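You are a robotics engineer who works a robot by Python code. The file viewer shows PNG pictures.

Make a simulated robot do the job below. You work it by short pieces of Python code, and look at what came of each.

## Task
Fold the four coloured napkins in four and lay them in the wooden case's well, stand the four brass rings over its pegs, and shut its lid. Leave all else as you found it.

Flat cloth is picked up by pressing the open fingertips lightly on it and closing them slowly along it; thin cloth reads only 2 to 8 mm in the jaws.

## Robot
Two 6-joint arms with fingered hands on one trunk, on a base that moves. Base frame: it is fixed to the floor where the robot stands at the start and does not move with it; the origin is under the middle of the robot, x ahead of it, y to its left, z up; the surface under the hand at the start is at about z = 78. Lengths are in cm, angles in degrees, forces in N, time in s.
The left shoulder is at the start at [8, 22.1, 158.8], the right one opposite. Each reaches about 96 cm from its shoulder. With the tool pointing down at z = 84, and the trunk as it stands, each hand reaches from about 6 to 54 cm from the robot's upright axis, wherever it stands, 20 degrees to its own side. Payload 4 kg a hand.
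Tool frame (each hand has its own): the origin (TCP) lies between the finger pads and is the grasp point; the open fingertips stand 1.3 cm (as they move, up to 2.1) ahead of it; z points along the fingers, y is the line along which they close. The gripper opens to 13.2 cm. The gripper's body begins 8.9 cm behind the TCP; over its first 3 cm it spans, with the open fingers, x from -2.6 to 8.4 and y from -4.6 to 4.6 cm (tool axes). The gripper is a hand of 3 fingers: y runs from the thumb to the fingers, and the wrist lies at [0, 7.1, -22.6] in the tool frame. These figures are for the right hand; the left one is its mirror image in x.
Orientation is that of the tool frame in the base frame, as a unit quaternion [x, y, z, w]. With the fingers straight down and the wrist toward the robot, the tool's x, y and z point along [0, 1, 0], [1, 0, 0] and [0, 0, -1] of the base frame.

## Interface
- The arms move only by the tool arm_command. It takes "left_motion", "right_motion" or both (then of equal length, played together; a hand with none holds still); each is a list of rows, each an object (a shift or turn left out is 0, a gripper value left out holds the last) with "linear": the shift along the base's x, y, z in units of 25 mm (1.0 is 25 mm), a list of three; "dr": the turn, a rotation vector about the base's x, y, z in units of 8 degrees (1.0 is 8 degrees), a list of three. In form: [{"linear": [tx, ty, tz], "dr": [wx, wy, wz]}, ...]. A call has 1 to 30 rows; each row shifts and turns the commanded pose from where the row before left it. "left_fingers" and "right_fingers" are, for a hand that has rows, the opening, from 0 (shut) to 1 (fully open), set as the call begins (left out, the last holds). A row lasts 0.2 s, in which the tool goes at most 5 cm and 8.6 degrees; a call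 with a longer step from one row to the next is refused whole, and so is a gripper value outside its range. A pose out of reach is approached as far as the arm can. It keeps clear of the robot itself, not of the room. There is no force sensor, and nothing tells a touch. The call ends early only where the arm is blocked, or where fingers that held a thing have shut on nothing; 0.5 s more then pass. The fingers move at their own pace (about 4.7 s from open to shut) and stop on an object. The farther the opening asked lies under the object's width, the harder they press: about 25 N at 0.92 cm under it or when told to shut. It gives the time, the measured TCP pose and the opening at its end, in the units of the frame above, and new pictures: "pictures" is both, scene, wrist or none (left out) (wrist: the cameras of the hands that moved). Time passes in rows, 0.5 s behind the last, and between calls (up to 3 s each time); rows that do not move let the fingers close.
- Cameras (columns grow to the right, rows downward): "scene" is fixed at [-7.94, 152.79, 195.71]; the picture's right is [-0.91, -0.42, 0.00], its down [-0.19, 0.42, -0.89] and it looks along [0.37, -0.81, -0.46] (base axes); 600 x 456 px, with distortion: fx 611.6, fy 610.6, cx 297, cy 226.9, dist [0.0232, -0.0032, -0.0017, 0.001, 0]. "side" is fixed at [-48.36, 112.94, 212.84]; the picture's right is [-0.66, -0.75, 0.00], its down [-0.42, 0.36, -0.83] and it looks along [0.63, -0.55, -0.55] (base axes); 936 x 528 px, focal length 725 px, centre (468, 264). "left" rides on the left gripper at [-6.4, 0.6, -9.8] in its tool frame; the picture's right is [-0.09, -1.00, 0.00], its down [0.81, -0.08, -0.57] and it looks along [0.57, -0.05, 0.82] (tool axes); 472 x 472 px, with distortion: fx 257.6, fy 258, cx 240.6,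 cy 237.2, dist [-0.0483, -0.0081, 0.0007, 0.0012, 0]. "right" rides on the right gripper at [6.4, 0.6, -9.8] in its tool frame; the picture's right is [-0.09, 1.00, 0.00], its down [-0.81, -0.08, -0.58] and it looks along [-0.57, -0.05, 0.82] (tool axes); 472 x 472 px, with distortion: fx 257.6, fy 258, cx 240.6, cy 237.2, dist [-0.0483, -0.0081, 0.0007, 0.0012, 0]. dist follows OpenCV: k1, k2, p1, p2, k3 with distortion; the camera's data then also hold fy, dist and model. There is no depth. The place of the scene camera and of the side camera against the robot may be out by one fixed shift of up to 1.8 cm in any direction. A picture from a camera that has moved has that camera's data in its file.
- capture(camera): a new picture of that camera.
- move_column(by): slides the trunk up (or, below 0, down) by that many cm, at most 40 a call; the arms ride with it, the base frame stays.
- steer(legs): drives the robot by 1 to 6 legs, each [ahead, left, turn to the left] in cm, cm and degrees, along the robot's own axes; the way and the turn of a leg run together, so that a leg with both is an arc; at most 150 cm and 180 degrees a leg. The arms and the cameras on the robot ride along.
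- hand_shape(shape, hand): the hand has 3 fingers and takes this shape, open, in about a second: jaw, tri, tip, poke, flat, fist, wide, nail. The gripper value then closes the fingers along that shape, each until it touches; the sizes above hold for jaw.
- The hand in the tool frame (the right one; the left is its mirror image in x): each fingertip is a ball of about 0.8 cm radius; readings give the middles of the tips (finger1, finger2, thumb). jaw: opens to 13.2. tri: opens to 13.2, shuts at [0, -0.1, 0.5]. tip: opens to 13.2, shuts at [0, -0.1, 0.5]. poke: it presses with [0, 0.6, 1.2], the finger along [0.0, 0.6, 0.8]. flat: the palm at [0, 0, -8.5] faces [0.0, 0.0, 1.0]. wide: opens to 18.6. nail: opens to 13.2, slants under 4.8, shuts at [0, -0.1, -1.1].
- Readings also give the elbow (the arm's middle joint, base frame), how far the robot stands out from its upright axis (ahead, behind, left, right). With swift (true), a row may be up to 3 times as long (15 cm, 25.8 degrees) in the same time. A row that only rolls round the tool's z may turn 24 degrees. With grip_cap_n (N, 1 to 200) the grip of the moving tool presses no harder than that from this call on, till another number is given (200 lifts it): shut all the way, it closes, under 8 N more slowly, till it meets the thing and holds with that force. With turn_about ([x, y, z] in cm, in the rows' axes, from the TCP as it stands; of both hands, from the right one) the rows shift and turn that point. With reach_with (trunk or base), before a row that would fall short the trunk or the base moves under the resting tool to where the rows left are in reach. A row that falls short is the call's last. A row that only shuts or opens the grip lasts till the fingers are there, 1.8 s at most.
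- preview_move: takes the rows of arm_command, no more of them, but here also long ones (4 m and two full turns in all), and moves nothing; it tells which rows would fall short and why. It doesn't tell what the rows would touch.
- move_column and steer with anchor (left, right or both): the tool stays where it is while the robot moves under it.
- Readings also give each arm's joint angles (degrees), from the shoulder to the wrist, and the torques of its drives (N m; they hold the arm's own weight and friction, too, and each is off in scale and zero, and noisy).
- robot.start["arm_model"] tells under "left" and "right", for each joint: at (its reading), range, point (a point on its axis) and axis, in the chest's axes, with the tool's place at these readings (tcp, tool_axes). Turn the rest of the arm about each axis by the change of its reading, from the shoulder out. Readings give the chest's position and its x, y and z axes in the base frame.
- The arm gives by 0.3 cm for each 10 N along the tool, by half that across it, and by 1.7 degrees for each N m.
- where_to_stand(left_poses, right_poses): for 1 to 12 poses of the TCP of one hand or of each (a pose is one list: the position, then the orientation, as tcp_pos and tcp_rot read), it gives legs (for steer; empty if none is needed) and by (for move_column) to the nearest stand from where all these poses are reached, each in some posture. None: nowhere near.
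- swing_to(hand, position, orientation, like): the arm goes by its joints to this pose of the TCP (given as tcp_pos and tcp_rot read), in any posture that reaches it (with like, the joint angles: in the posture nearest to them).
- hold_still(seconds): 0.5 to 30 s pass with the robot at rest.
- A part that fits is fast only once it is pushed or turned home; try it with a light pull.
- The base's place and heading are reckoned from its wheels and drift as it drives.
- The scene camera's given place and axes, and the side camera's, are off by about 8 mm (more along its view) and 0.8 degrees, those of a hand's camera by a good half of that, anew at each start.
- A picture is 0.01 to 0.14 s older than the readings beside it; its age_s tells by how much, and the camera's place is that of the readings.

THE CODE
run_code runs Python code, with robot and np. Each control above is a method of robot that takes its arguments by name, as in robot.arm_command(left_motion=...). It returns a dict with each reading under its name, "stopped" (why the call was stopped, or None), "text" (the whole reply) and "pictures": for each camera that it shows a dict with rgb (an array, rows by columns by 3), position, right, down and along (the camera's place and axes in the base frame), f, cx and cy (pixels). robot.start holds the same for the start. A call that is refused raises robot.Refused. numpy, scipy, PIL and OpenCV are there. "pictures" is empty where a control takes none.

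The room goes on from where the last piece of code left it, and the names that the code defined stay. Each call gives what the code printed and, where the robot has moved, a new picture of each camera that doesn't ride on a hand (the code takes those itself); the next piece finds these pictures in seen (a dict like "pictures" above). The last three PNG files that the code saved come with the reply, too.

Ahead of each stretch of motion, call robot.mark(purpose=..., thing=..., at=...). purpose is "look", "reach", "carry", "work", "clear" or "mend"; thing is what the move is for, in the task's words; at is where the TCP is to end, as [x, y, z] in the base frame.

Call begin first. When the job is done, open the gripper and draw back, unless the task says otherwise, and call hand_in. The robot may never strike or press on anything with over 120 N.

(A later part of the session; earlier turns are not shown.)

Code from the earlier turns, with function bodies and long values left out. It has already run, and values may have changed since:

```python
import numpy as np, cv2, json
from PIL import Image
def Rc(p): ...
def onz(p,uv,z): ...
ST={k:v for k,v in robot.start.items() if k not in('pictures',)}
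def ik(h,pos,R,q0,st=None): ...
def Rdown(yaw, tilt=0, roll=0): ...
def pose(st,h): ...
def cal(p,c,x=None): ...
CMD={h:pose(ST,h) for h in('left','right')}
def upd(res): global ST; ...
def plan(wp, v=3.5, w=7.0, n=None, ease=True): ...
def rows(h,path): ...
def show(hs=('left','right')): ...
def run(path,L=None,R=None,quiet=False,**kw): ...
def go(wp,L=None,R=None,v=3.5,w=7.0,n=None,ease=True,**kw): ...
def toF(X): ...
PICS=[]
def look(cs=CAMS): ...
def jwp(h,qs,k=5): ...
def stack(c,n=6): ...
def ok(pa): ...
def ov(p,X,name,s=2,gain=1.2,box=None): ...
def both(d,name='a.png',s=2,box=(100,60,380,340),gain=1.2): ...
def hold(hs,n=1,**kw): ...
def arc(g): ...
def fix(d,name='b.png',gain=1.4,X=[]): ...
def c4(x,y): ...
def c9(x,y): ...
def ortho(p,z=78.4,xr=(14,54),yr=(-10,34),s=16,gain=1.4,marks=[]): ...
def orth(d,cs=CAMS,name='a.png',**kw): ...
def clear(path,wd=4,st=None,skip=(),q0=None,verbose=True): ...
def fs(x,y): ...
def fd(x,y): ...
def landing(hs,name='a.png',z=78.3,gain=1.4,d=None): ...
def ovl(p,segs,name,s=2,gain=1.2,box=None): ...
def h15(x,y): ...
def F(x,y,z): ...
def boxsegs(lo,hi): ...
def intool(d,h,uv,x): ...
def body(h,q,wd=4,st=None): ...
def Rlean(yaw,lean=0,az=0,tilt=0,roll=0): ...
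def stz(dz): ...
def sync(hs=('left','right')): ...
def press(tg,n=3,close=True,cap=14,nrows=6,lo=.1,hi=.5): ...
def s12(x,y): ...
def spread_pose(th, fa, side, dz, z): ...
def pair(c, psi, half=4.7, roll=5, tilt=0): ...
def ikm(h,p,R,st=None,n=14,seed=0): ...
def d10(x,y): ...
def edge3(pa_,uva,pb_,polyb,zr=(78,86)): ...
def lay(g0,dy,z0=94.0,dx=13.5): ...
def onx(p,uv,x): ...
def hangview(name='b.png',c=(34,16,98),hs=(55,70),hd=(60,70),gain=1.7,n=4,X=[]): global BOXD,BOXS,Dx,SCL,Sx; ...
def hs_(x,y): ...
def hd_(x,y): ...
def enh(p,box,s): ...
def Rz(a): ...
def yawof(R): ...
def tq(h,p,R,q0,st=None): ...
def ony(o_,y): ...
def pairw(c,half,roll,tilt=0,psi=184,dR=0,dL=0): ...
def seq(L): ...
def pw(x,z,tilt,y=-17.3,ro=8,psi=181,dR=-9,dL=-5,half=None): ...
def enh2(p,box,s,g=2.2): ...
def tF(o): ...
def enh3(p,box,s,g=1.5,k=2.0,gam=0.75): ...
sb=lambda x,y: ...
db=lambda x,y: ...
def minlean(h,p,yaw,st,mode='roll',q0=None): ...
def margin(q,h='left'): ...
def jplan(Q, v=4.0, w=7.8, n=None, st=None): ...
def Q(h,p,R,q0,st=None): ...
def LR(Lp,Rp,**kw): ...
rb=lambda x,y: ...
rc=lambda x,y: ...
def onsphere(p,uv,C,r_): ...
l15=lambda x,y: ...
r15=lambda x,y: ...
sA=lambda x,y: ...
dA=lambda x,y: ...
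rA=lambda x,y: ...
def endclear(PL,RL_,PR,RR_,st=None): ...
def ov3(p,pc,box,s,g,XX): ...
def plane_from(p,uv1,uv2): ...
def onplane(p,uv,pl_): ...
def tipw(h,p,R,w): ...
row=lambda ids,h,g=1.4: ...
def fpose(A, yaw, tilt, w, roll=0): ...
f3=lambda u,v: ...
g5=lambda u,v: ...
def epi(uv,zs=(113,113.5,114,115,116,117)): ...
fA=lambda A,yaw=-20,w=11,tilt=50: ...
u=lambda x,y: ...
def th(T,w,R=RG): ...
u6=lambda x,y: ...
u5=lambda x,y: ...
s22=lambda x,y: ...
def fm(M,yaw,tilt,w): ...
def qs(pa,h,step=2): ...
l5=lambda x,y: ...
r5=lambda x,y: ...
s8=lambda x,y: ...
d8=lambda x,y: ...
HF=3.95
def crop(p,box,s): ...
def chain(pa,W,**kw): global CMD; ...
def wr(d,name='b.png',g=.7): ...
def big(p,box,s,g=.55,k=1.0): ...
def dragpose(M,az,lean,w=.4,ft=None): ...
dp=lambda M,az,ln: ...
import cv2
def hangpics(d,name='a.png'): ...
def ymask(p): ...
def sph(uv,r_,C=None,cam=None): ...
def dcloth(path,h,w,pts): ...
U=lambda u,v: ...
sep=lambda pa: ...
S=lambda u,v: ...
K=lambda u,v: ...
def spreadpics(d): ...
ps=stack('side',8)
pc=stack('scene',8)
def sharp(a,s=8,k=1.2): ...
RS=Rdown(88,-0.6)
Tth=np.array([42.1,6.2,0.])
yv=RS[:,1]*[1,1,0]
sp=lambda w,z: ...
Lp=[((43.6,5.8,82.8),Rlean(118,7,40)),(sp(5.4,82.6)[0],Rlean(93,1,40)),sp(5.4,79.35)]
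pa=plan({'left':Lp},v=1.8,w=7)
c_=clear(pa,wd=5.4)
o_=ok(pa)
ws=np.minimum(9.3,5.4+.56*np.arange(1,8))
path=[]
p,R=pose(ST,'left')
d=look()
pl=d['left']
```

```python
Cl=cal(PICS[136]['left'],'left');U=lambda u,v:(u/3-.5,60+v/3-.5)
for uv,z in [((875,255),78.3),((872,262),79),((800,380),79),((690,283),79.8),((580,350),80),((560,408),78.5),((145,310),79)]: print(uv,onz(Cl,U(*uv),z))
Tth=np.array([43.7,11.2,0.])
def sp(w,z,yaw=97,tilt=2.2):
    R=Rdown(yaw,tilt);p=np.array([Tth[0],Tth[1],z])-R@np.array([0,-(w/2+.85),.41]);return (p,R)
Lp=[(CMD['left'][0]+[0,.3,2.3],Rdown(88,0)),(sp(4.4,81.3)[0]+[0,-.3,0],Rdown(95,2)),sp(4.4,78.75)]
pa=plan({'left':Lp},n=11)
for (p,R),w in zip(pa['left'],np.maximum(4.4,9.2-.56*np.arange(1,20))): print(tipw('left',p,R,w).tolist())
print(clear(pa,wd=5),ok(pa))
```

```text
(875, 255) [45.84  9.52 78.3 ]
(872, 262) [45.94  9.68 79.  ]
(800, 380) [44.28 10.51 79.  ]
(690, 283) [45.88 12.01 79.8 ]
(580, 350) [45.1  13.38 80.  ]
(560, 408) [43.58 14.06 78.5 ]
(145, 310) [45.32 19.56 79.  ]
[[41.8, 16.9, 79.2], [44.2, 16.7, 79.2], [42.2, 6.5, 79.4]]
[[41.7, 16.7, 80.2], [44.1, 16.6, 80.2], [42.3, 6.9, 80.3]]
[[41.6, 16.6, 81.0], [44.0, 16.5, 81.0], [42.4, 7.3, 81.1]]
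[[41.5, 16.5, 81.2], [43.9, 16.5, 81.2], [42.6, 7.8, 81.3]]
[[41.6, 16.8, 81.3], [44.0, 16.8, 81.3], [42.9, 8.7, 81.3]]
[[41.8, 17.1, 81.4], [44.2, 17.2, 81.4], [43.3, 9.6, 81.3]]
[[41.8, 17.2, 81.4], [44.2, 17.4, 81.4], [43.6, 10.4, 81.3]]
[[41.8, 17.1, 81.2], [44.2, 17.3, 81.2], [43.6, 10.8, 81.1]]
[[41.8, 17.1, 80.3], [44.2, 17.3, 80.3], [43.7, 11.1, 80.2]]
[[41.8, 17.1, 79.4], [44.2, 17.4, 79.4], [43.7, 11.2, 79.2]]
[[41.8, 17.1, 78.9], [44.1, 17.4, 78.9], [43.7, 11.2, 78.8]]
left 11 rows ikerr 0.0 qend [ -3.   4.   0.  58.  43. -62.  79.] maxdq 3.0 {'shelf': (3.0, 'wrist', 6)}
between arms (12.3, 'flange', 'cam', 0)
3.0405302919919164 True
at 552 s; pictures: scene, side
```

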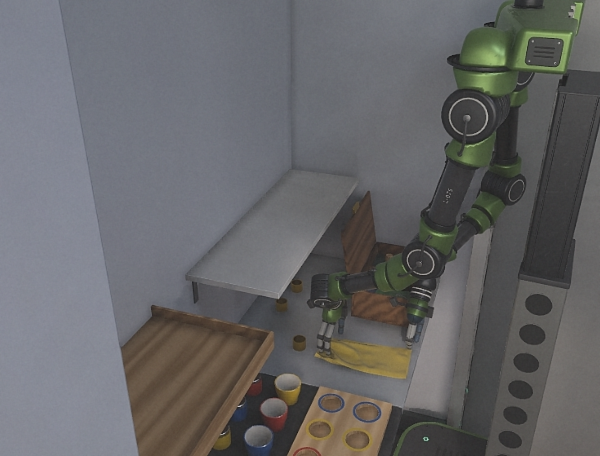

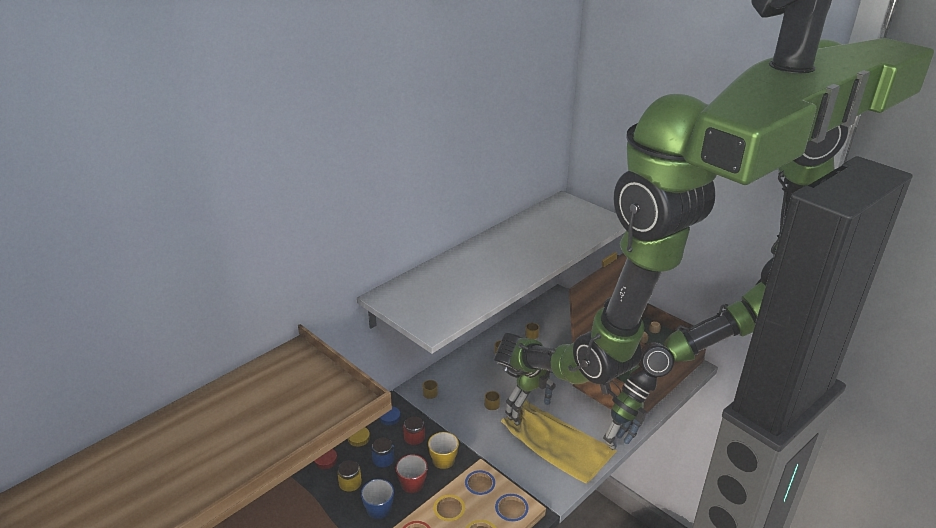

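```python
Tth=np.array([44.2,11.4,0.])
Lp=[(CMD['left'][0]+[0,.3,2.3],Rdown(89,0)),(sp(4.4,81.3,101,1.9)[0]+[0,-.3,0],Rdown(98,2)),sp(4.4,78.6,101,1.9)]
pa=plan({'left':Lp},n=11)
print(clear(pa,wd=5,verbose=False),ok(pa))
robot.mark(purpose='mend',thing='yellow napkin',at=[43.3,16.5,79.2])
run(pa,L=4.4)
p,R=pose(ST,'left');print('tips',np.array(ST['left_fingertips'])@R.T+p)
pl=stack('left',3)
Image.fromarray(big(pl,(0,60,472,360),3,1,1.3)).save('c.png')
```

```text
3.0632289833656055 True
left pos [43.64 14.21 79.52] err [ 0.02 -0.17  0.41] rot err [-0.75 -0.02 -0.33] w 4.39 q [-2.3, 3.4, 0.0, 58.7, 44.4, -60.8, 80.9] tq [1.33, 5.04, 0.8, 4.25, -0.55, 0.59, -0.02]
t 554.5 stopped None chest [0.0, -0.02, 158.76]
tips [[44.25 17.4  79.13]
 [41.96 17.   79.04]
 [44.17 11.42 79.08]]
at 554 s; pictures: scene, side, c.png
```

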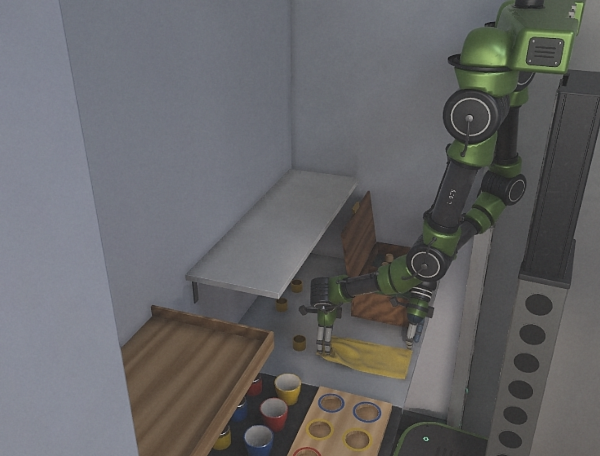

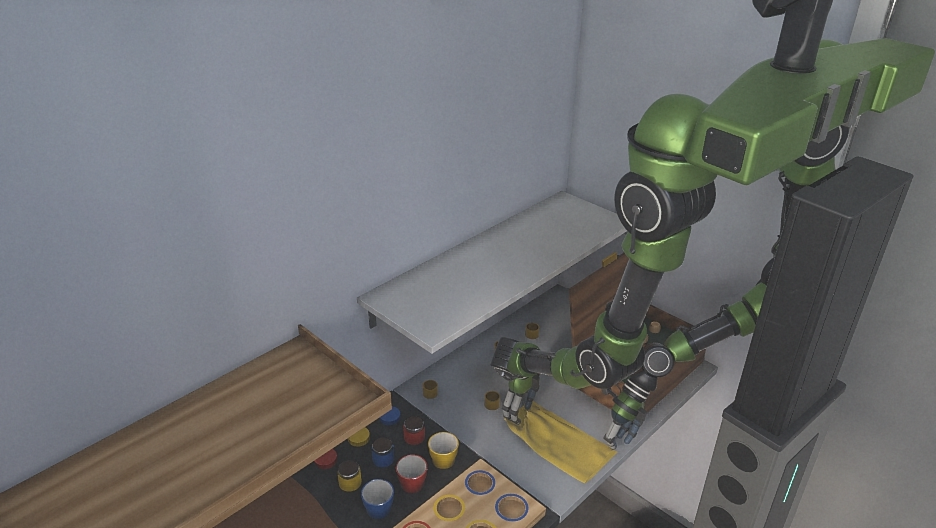

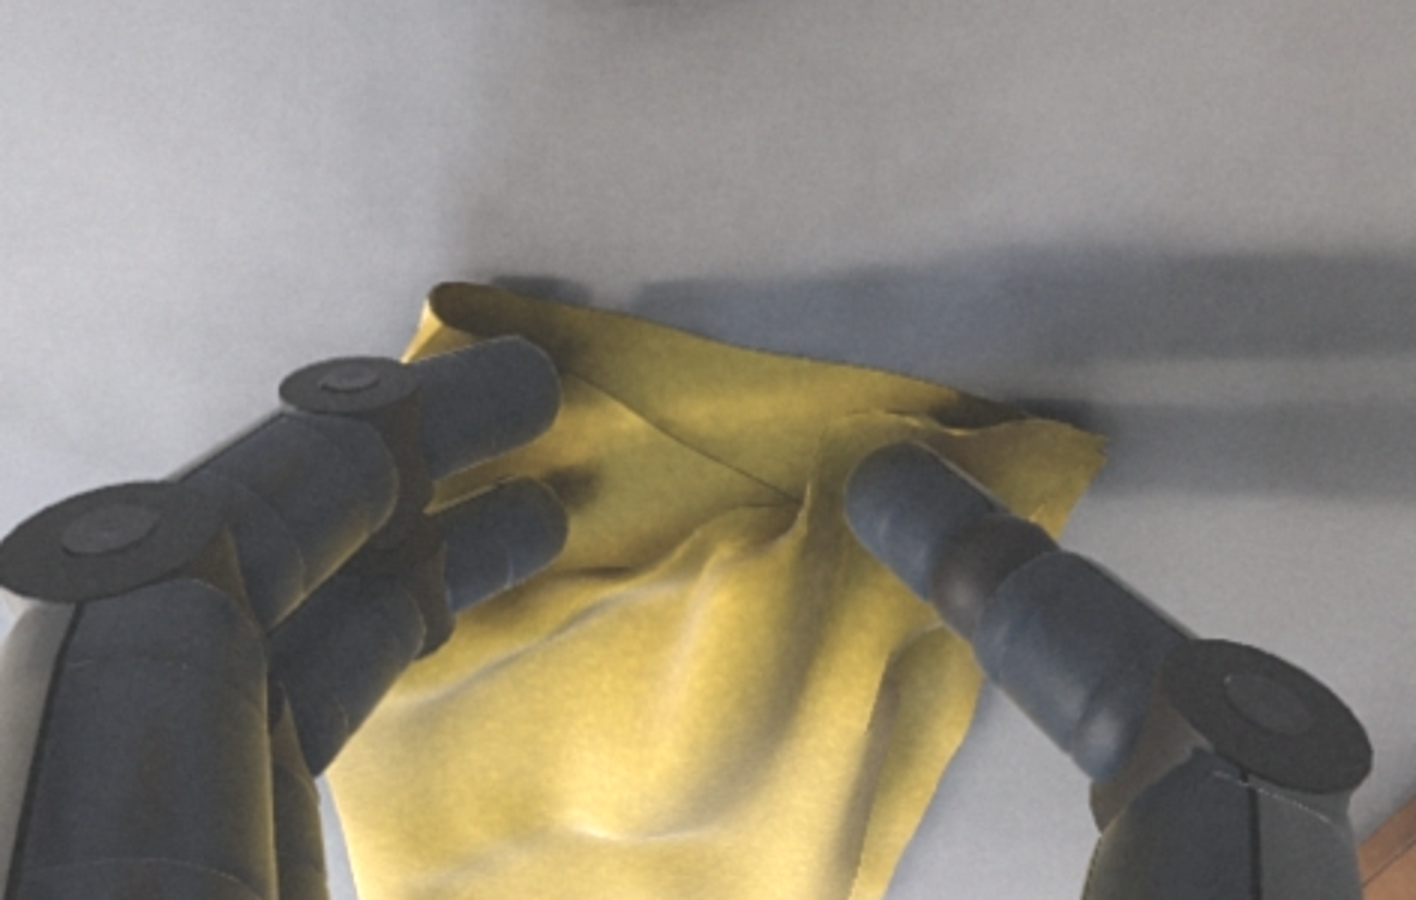

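```python
ws=np.minimum(8.0,4.4+.56*np.arange(1,8))
path=[sp(w,78.6,101-6*(i+1)/7,1.7-.6*(i+1)/7) for i,w in enumerate(ws)]
run({'left':path},L=8.0)
p,R=pose(ST,'left');print('tips',np.array(ST['left_fingertips'])@R.T+p)
d=look();pl=d['left']
Image.fromarray(big(pl,(0,60,472,360),3,1,1.3)).save('d.png')
orth(d,name='a.png',xr=(12,52),yr=(-4,26),s=14,z=78.5)
```

```text
left pos [43.9  16.02 79.43] err [ 0.12 -0.2   0.33] rot err [-1.22  0.01  0.04] w 7.88 q [1.7, 5.1, 0.0, 56.2, 44.6, -66.6, 72.9] tq [1.95, 5.57, 0.63, 3.73, -1.24, 0.4, 0.14]
t 556.4 stopped None chest [0.09, -0.05, 158.75]
tips [[44.7  20.91 78.94]
 [42.3  20.71 78.89]
 [44.31 11.26 79.06]]
pic set 137
at 556 s; pictures: scene, side, d.png, a.png
```

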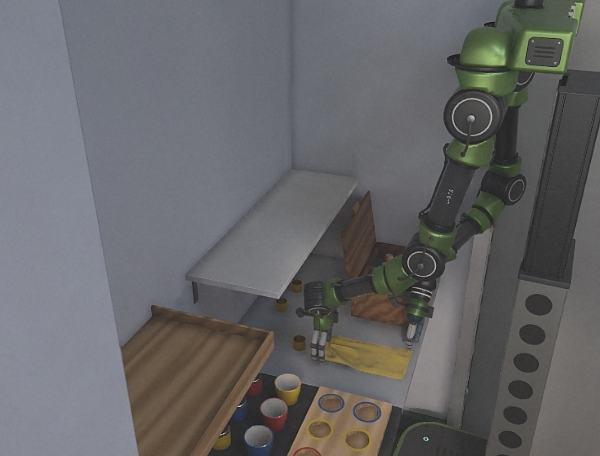

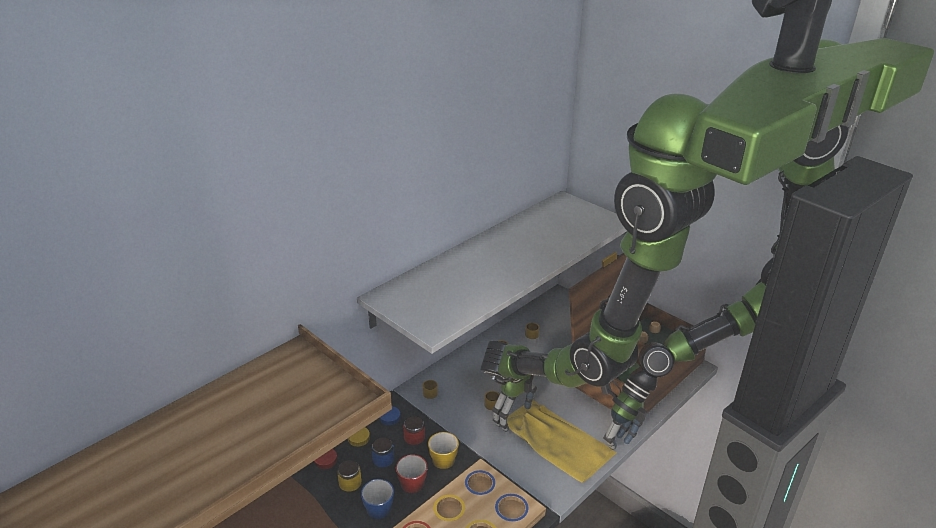

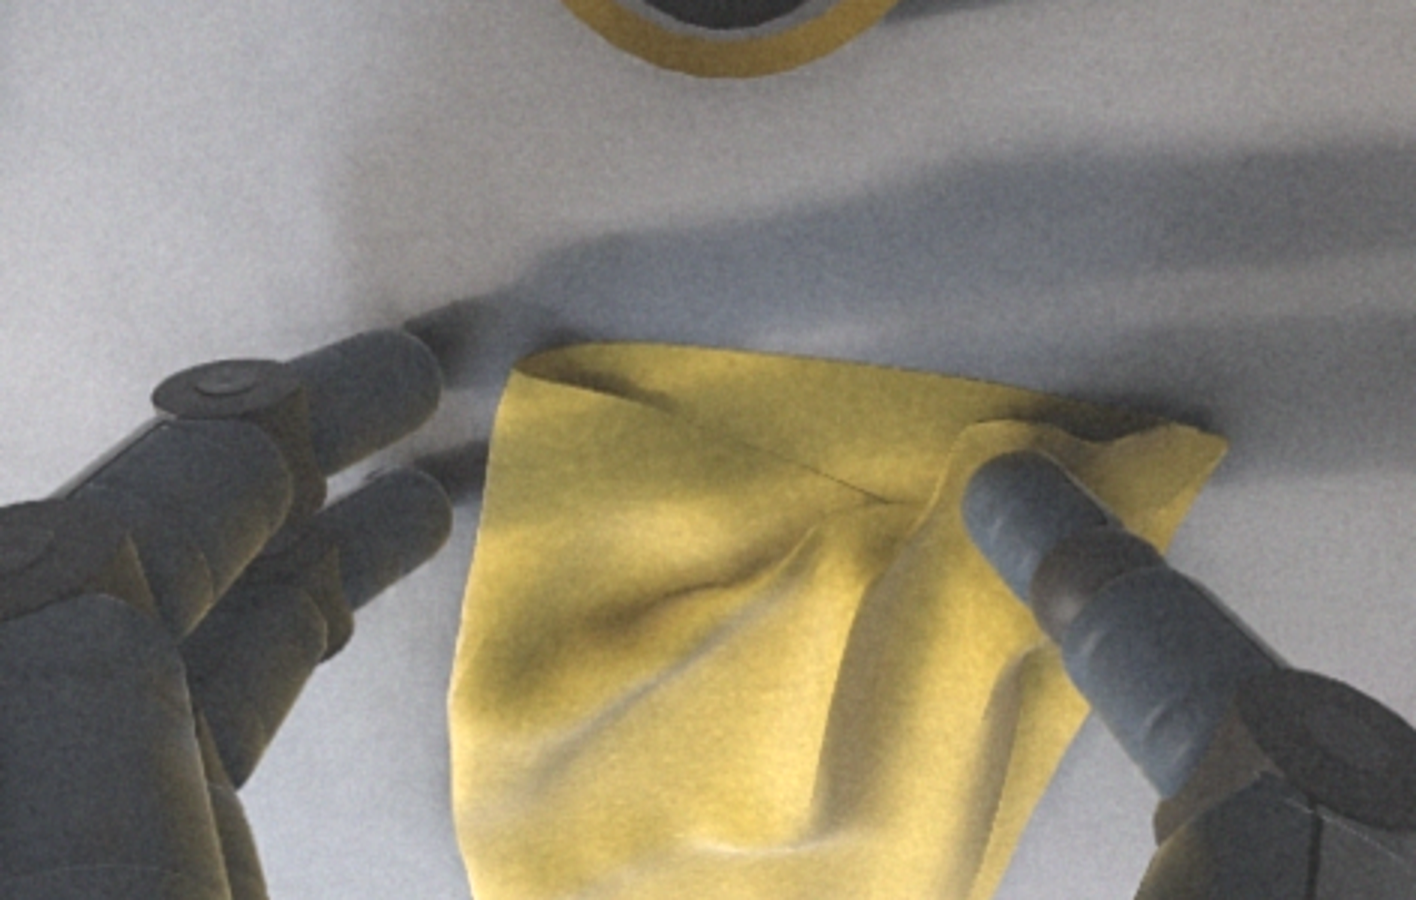

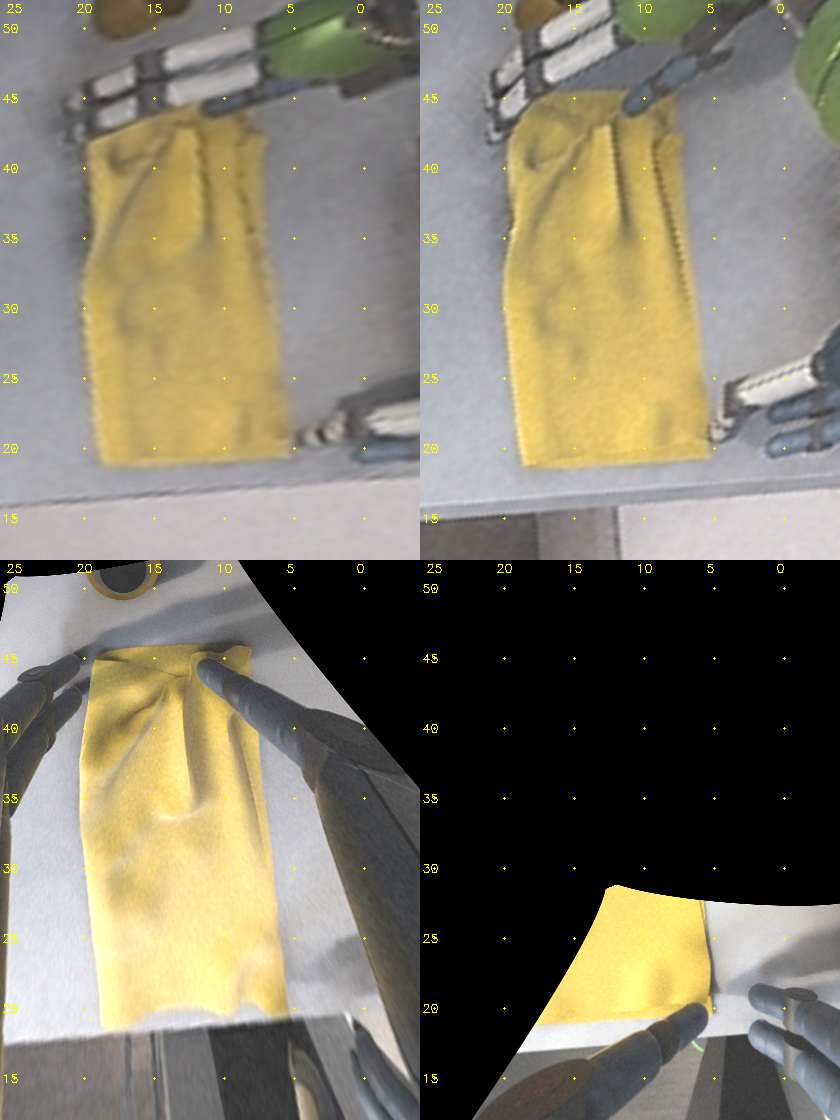

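```python
cY=np.array([31.9,13.2,0.]);psiY=185
HOV=pairw(cY+[0,0,83],4.3,6,2.5,psiY)
def swing(yl=23,yr=4,zl=86.5,zr=90,ll=0,lr=0):
    Lp=[((43.3,16.3,82.5),Rdown(88,1)),((41.5,18,85.3),Rlean(55,ll*.3,-90)),((38.5,yl-2,zl),Rlean(0,ll,-90)),((35.5,yl,zl),Rlean(-60,ll,-90)),((33.3,yl-.5,zl),Rlean(-115,ll,-90)),((32,19.8,85),Rlean(-155,6,-90)),HOV['left']]
    Rp=[((20.4,4,83.5),Rlean(-82,4,20)),((21.3,yr,88),Rlean(-48,lr*.5,90)),((23.3,yr,zr),Rlean(8,lr,90)),((26.5,yr,zr),Rlean(68,lr,90)),((29.6,yr+.3,zr-.7),Rlean(124,lr,90)),((31.6,6.3,86),Rlean(165,6,90)),HOV['right']]
    return LR(Lp,Rp,v=3,w=8.0)
for kw in [dict(),dict(ll=6,lr=6),dict(yl=24,yr=3,ll=8,lr=4)]:
    pa=swing(**kw);print(kw,clear(pa,wd=5.2))
```

```text
left 41 rows ikerr 0.02 qend [  -9.  -25.    0.   90.   -8.  -29. -159.] maxdq 11.0 {'shelf': (-2.5, 'wrist', 11)}
right 41 rows ikerr 2.78 qend [ -57.   -1.    0.   71.  -36.  -47. -106.] maxdq 8.0 {'wallL': (3.1, 'fb', 2), 'wallN': (3.1, 'fb', 2)}
between arms (-3.3, 'fore2', 'wrist', 28)
{} -3.3
left 41 rows ikerr 0.02 qend [  -9.  -25.    0.   90.   -8.  -29. -159.] maxdq 11.0 {'shelf': (-2.3, 'wrist', 13)}
right 41 rows ikerr 1.19 qend [ -57.   -1.    0.   71.  -36.  -47. -106.] maxdq 8.0 {'wallL': (3.1, 'fb', 2), 'wallN': (3.1, 'fb', 2)}
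between arms (0.8, 'fore2', 'wrist', 27)
{'ll': 6, 'lr': 6} -2.3336262394648193
left 41 rows ikerr 0.06 qend [  -9.  -25.    0.   90.   -8.  -29. -159.] maxdq 11.0 {'shelf': (-2.3, 'wrist', 12)}
right 41 rows ikerr 1.81 qend [ -57.   -1.    0.   71.  -36.  -47. -106.] maxdq 8.0 {'wallL': (2.8, 'f2', 4), 'wallN': (2.8, 'f2', 4)}
between arms (2.3, 'flange', 'flange', 40)
{'yl': 24, 'yr': 3, 'll': 8, 'lr': 4} -2.281888033295619
at 556 s; pictures: none, as the robot has not moved
```

```python
def qlist(pa,h,step=3):
    q=np.array(ST[h+'_joint angles'])
    for i,(p,R) in enumerate(pa[h]):
        q,e=ik(h,p,R,q)
        if i%step==0 or e>.1: print(h,i,p.round(1),q.round(0),round(e,2))
qlist(pa,'right',4)
```

```text
right 0 [20.3  4.  81.6] [-59. -17.   0.  82.  37. -33. 119.] 0.0
right 4 [20.9  3.4 86.7] [-50. -18.   0.  92.  42. -62.  95.] 0.0
right 8 [21.7  3.  88.8] [-46. -13.   0.  92.  41. -87.  74.] 0.0
right 12 [22.7  3.  89.8] [ -47.   -8.    0.   90.   34. -104.   53.] 0.0
right 16 [24.  3. 90.] [ -49.   -4.    0.   86.   21. -115.   29.] 0.0
right 17 [24.3  3.  90. ] [ -50.   -3.    0.   85.   17. -115.   23.] 0.7
right 18 [24.7  3.  90. ] [ -51.   -3.    0.   84.   13. -115.   16.] 1.27
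right 19 [25.1  3.  90. ] [ -52.   -2.    0.   83.    8. -115.    9.] 1.64
right 20 [25.5  3.  90. ] [ -53.   -2.    0.   82.    4. -115.    2.] 1.81
right 21 [25.9  3.  90. ] [ -54.   -1.    0.   82.   -1. -115.   -5.] 1.77
right 22 [26.3  3.  90. ] [ -54.   -1.    0.   82.   -5. -115.  -12.] 1.52
right 23 [26.7  3.  90. ] [ -55.   -1.    0.   82.  -10. -115.  -19.] 1.06
right 24 [27.1  3.  90. ] [ -56.   -1.    0.   83.  -14. -115.  -25.] 0.4
right 28 [28.7  3.1 89.6] [ -58.   -2.    0.   84.  -28. -105.  -50.] 0.0
right 32 [30.2  3.7 88.8] [-59.  -5.   0.  85. -36. -88. -71.] 0.0
right 36 [31.5  6.1 86.2] [-59.  -5.   0.  80. -40. -66. -88.] 0.0
right 40 [32.3  8.9 83. ] [ -57.   -1.    0.   71.  -36.  -47. -106.] 0.0
at 556 s; pictures: none, as the robot has not moved
```

```python
def swing(yl=24,yr=4,zl=85.5,zr=88.5,ll=8,lr=10):
    Lp=[((42.8,16.4,82.5),Rlean(88,3,0)),((40,18.5,84.8),Rlean(55,9,-10)),((37,yl-2,zl),Rlean(0,13,-25)),((35,yl,zl),Rlean(-60,ll+2,-60)),((33.3,yl-.5,zl),Rlean(-115,ll,-90)),((32,19.8,84.6),Rlean(-155,6,-90)),HOV['left']]
    Rp=[((20.4,4.2,83.5),Rlean(-82,4,20)),((21.3,yr+.7,87),Rlean(-48,lr*.6,60)),((23.3,yr+.5,zr),Rlean(8,lr+2,50)),((26.5,yr+.5,zr),Rlean(68,lr+2,55)),((29.6,yr+.8,zr-.7),Rlean(124,lr,80)),((31.6,6.6,85.6),Rlean(165,7,90)),HOV['right']]
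    return LR(Lp,Rp,v=3,w=8.0)
for kw in [dict(),dict(yl=25,yr=4.5,lr=8)]:
    pa=swing(**kw);print(kw,clear(pa,wd=5.2))
pa=swing();print(ok(pa))
```

```text
left 41 rows ikerr 0.0 qend [  -9.  -25.    0.   90.   -8.  -29. -159.] maxdq 11.0 {'shelf': (2.5, 'wrist', 8), 'cups': (3.4, 'tb', 25)}
right 41 rows ikerr 0.0 qend [ -57.   -1.    0.   71.  -36.  -47. -106.] maxdq 8.0 {'wallL': (3.3, 'f1', 0), 'wallN': (3.3, 'f1', 0)}
between arms (2.3, 'flange', 'flange', 40)
{} 2.3
left 41 rows ikerr 0.0 qend [  -9.  -25.    0.   90.   -8.  -29. -159.] maxdq 11.0 {'shelf': (2.5, 'wrist', 9), 'cups': (2.7, 'tb', 26)}
right 41 rows ikerr 0.0 qend [ -57.   -1.    0.   71.  -36.  -47. -106.] maxdq 7.0 {'wallL': (3.3, 'f1', 0), 'wallN': (3.3, 'f1', 0)}
between arms (2.3, 'flange', 'flange', 40)
{'yl': 25, 'yr': 4.5, 'lr': 8} 2.3
True
at 556 s; pictures: scene, side
```

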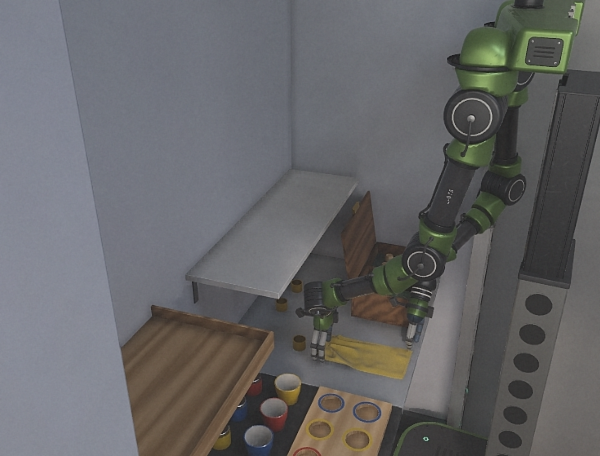

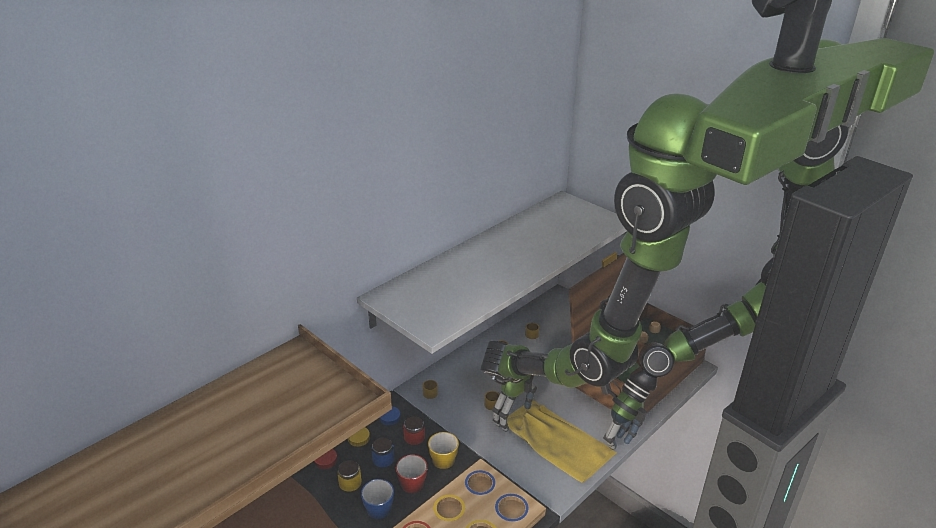

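```python
qlist(pa,'left',5)
robot.mark(purpose='reach',thing='yellow napkin',at=[31.9,13.2,79.2])
res=run(pa,L=5.2,R=5.2)
d=look()
orth(d,name='a.png',xr=(12,52),yr=(-2,28),s=14,z=78.6)
```

```text
left 0 [43.5 16.3 80.2] [  2.   4.   0.  60.  43. -68.  73.] 0.0
left 5 [40.5 18.  84.6] [  5.  -3.   0.  76.  34. -90.  49.] 0.0
left 10 [38.4 20.3 85.3] [   5.   -5.    0.   79.   18. -102.   19.] 0.0
left 15 [36.7 22.3 85.5] [   4.   -7.    0.   82.   -1. -104.  -12.] 0.0
left 20 [35.6 23.7 85.5] [  1.  -9.   0.  85. -18. -98. -42.] 0.0
left 25 [34.5 23.9 85.5] [ -3. -14.   0.  89. -30. -84. -68.] 0.0
left 30 [33.4 23.6 85.5] [ -4. -19.   0.  93. -34. -64. -94.] 0.0
left 35 [32.3 20.8 84.9] [  -8.  -24.    0.   94.  -30.  -42. -119.] 0.0
left 40 [31.5 17.5 83. ] [  -9.  -25.    0.   90.   -8.  -29. -159.] 0.0
left pos [31.52 17.54 82.97] err [-0.01  0.06 -0.03] rot err [ 0.11 -0.12 -0.01] w 5.18 q [-9.4, -24.9, 0.0, 90.8, -9.2, -28.3, -156.8] tq [0.45, -0.57, 0.75, 7.36, -0.14, 0.59, 0.2]
right pos [32.32  8.96 83.14] err [0.05 0.04 0.14] rot err [ 0.21 -0.23 -0.01] w 5.22 q [-56.9, -1.8, 0.0, 71.7, -36.4, -46.6, -105.7] tq [0.85, 5.59, -0.59, 8.37, -0.15, 0.29, 0.0]
t 565.6 stopped None chest [0.13, 0.09, 158.75]
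pic set 138
at 566 s; pictures: scene, side, a.png
```

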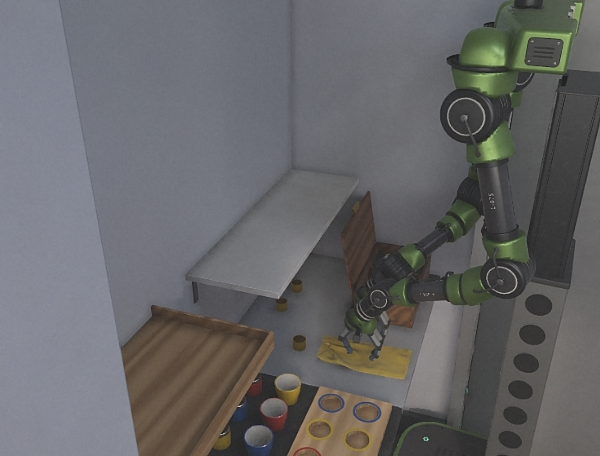

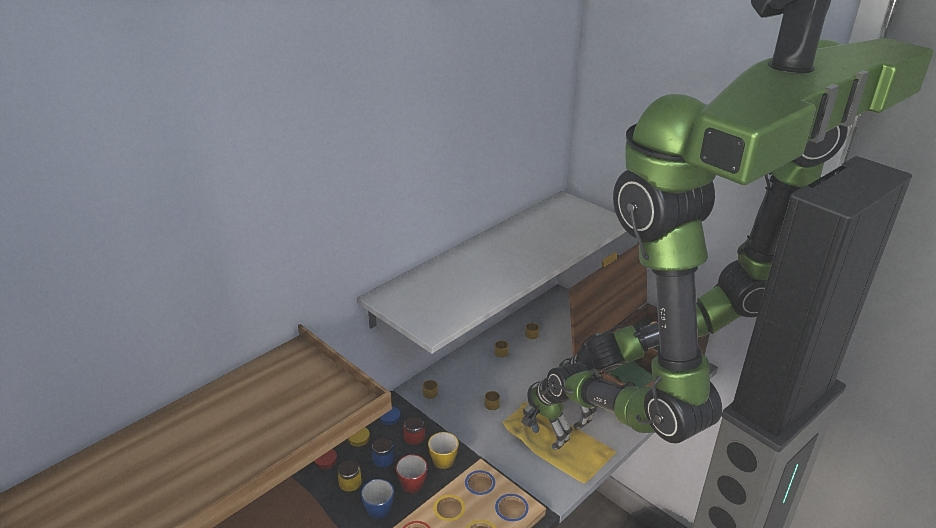

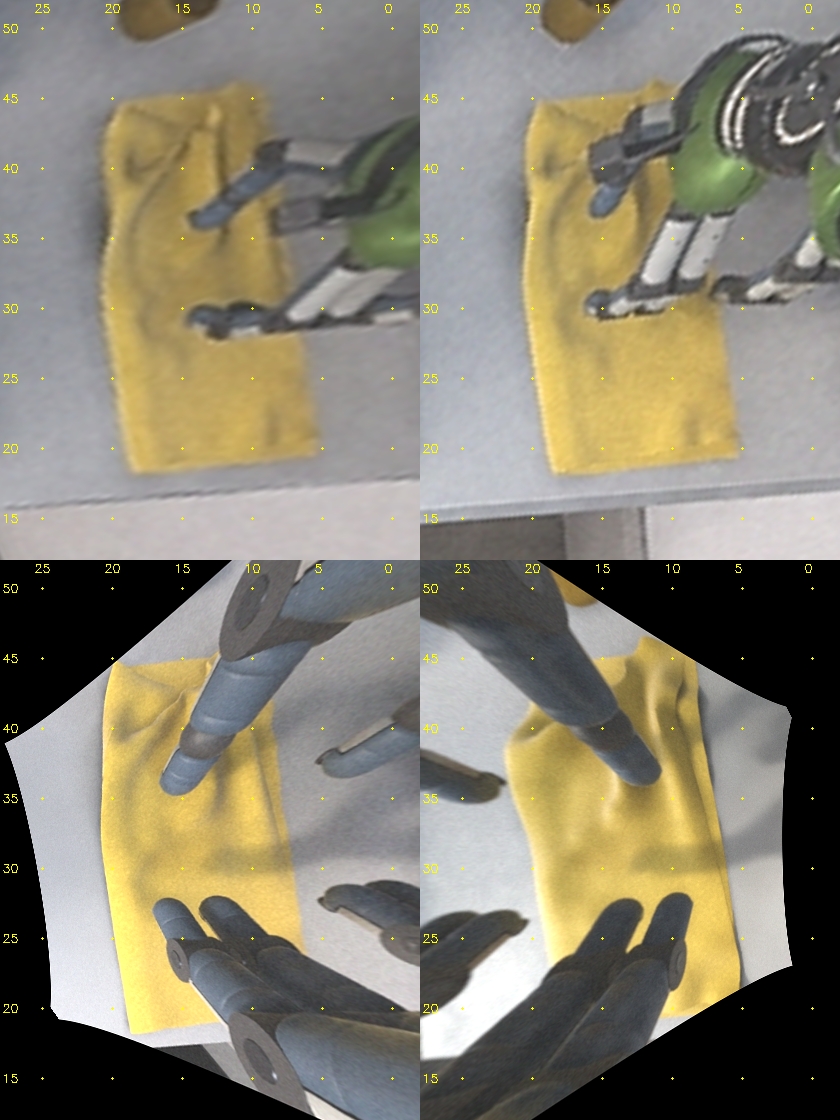

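```python
cY=np.array([31.55,13.6,0.]);psiY=186.3
tg=pairw(cY+[0,0,79.15],3.95,6,2.5,psiY)
pa=plan({h:[tg[h]] for h in tg},n=4)
print(clear(pa,wd=5.2))
robot.mark(purpose='work',thing='yellow napkin',at=[31.55,13.6,79.15])
if press(tg,n=4,close=False,lo=.2,hi=.8):
    hold(['left','right'],8,L=0,R=0,grip_cap_n=14)
for h in ('left','right'): print(h,ST[h+'_fingertips'])
d=look()
orth(d,name='a.png',xr=(12,52),yr=(-2,28),s=14,z=78.6);wr(d,g=.9)
```

```text
left 4 rows ikerr 0.0 qend [  -9.  -22.    0.   81.  -13.  -22. -151.] maxdq 3.0 {}
right 4 rows ikerr 0.0 qend [-58.   3.   0.  58. -41. -40. -99.] maxdq 4.0 {}
between arms (1.6, 'flange', 'flange', 3)
1.6
left pos [31.18 17.52 79.53] err [ 0.06 -0.01  0.38] rot err [ 0.09 -0.8  -0.3 ] w 5.18 q [-9.8, -22.4, 0.0, 82.2, -14.3, -22.0, -150.4] tq [0.22, -3.23, 0.53, 3.65, -0.13, -0.32, 0.24]
right pos [31.98  9.72 79.56] err [-0.    0.05  0.41] rot err [ 0.18 -0.54 -0.03] w 5.26 q [-58.0, 2.5, 0.0, 59.8, -41.8, -40.6, -98.7] tq [0.1, 4.75, -0.44, 5.81, 0.4, 0.31, 0.2]
t 567.0 stopped None chest [-0.03, -0.02, 158.77]
give {'left': 0.37889892980266593, 'right': 0.40260277689647106}
left pos [31.17 17.45 79.39] err [ 0.05 -0.08  0.24] rot err [-0.02 -0.4  -0.24] w 0.86 q [-10.0, -22.2, 0.0, 81.9, -14.0, -22.4, -150.5] tq [0.78, -2.01, 0.44, 4.69, -0.42, -0.1, 0.04]
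right pos [32.    9.86 79.58] err [0.02 0.19 0.43] rot err [ 0.17 -0.39  0.14] w 0.0 q [-57.9, 2.5, 0.0, 59.9, -41.2, -40.6, -99.3] tq [1.2, 3.6, -0.72, 4.17, 0.01, -0.2, -0.14]
t 571.6 stopped None chest [0.02, 0.04, 158.75]
left [[-1.28, -0.28, 0.29], [1.21, -0.39, 0.29], [-0.02, -1.85, 0.17]]
right [[1.19, 0.34, 0.44], [-1.12, 0.18, 0.6], [0.03, -1.15, 0.43]]
pic set 139
at 572 s; pictures: scene, side, a.png, b.png
```

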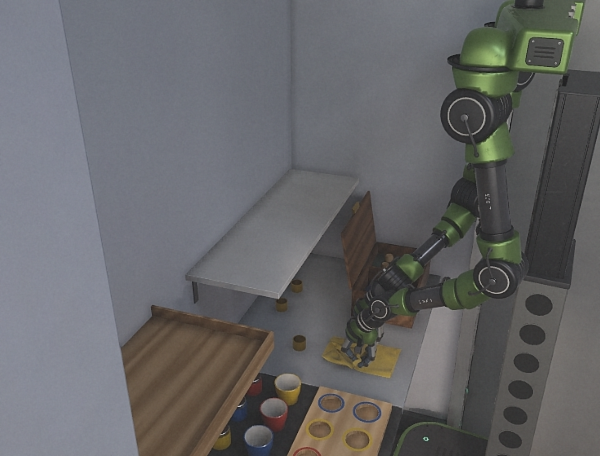

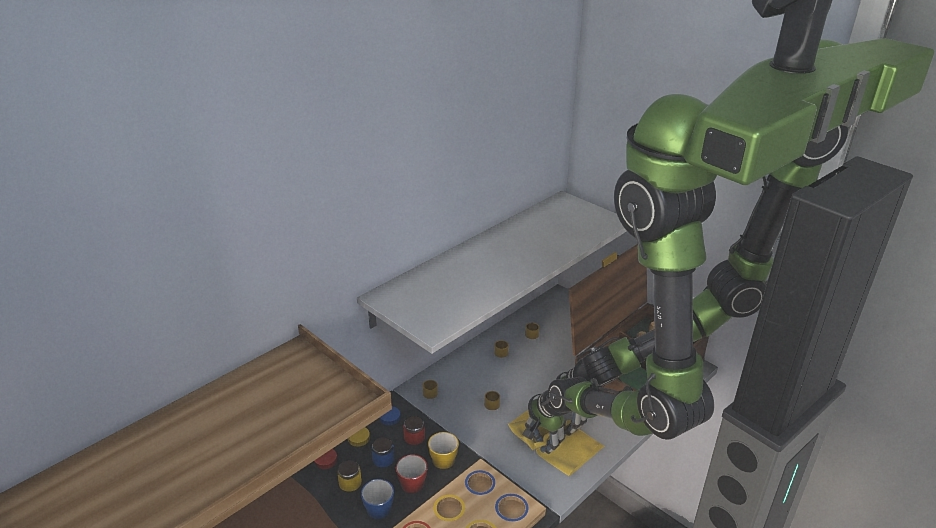

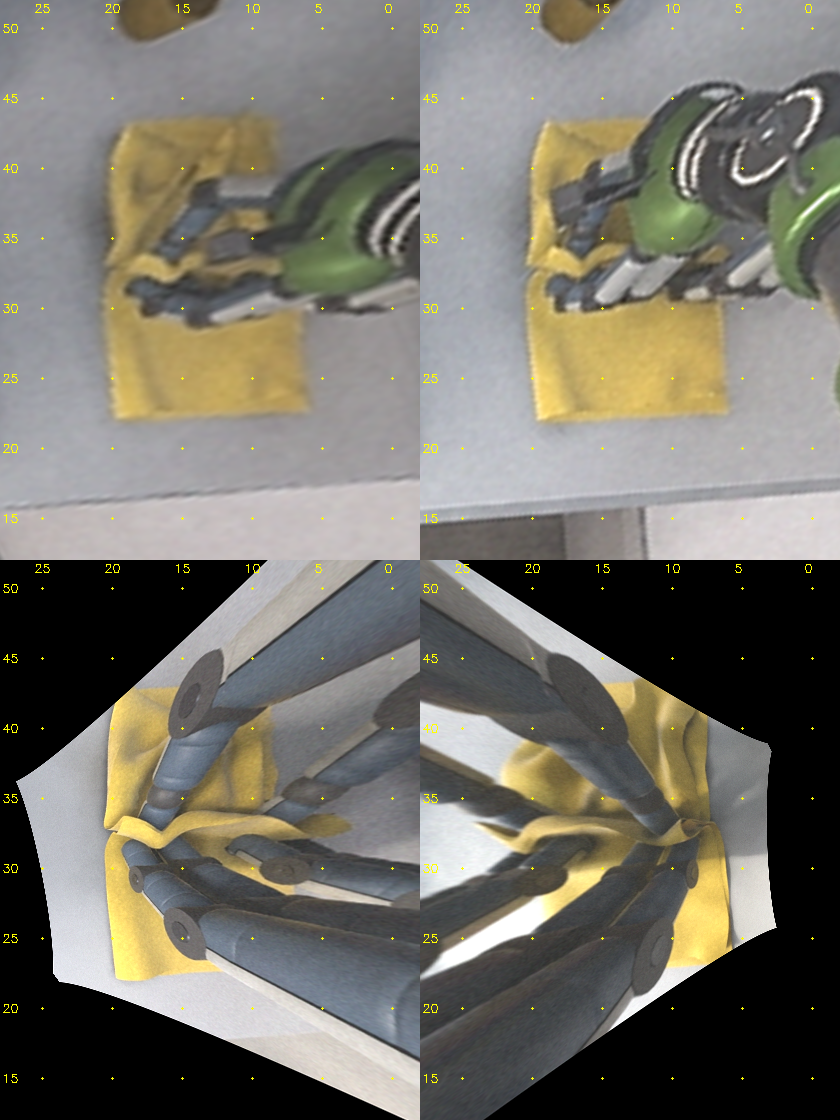

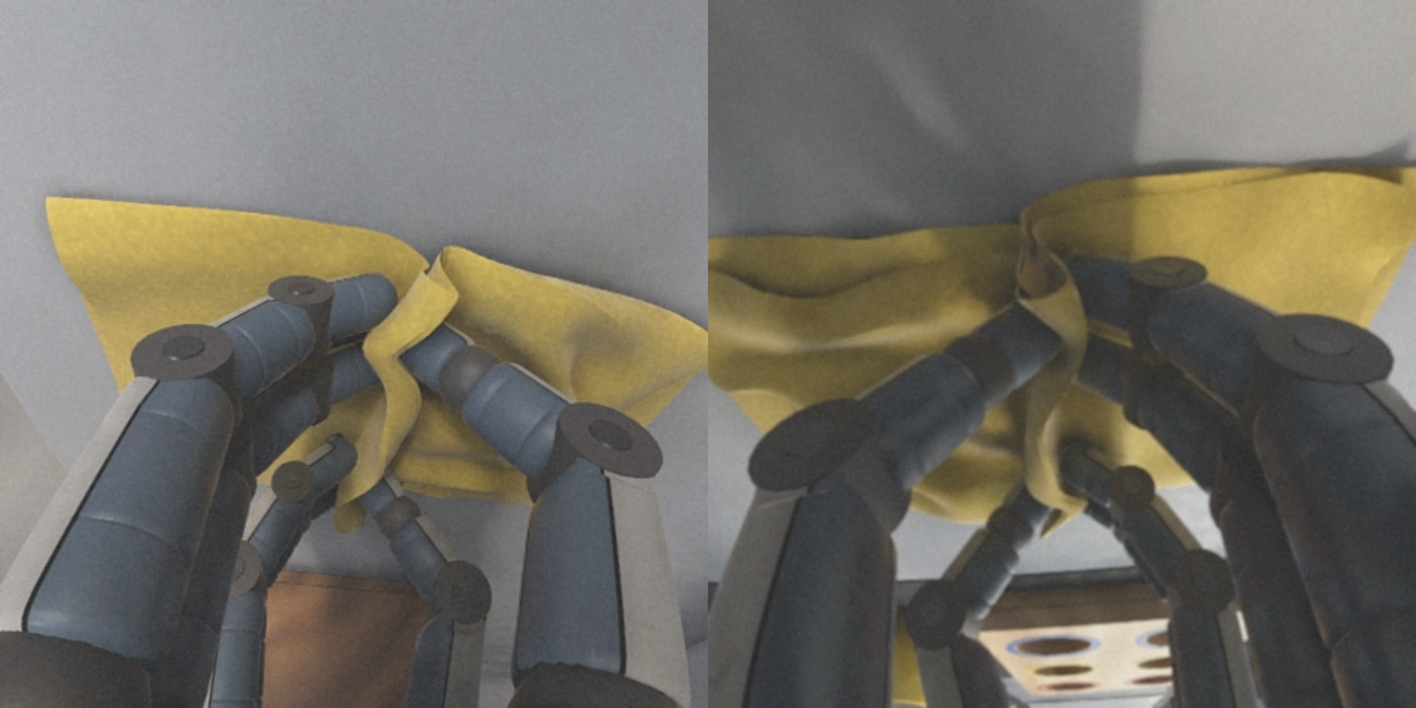

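```python
pa=plan(seq([pairw(cY+[0.2,0,83],HF,6,1.5,psiY),pairw(cY+[0.4,-.3,93.5],HF,6.5,0,psiY)]),v=2.2)
print(clear(pa,wd=0.5),ok(pa))
robot.mark(purpose='carry',thing='yellow napkin',at=[32,13.3,93.5])
run(pa)
for h in ('left','right'): print(h,ST[h+'_fingertips'])
d=look()
A=crop(d['side'],(490,330,660,490),4);B=crop(d['scene'],(310,240,470,400),4)
Image.fromarray(np.hstack([A,B])).save('a.png');wr(d,g=.9)
```

```text
left 9 rows ikerr 0.0 qend [ -10.  -32.    0.  113.   -9.  -41. -157.] maxdq 5.0 {}
right 9 rows ikerr 0.0 qend [ -58.   -7.    0.   94.  -31.  -60. -117.] maxdq 6.0 {}
between arms (1.6, 'flange', 'flange', 0)
1.6 True
left pos [31.44 17.19 93.48] err [-0.08 -0.04 -0.02] rot err [ 0.17  0.02 -0.45] w 0.58 q [-11.3, -32.2, 0.0, 113.3, -9.6, -41.5, -155.5] tq [0.16, -2.48, 0.57, 8.71, -0.49, 0.4, 0.25]
right pos [32.35  9.39 93.64] err [-0.03  0.02  0.14] rot err [ 0.1  -0.29  0.26] w 0.0 q [-58.1, -7.3, 0.0, 95.3, -31.4, -60.0, -117.0] tq [1.41, 4.4, -0.52, 9.17, -0.3, 0.17, -0.07]
t 573.9 stopped None chest [0.09, 0.07, 158.75]
left [[-1.28, -0.28, 0.29], [1.21, -0.39, 0.29], [-0.08, -1.89, 0.35]]
right [[1.19, 0.34, 0.44], [-1.12, 0.18, 0.6], [0.03, -1.15, 0.43]]
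pic set 140
at 574 s; pictures: scene, side, a.png, b.png
```

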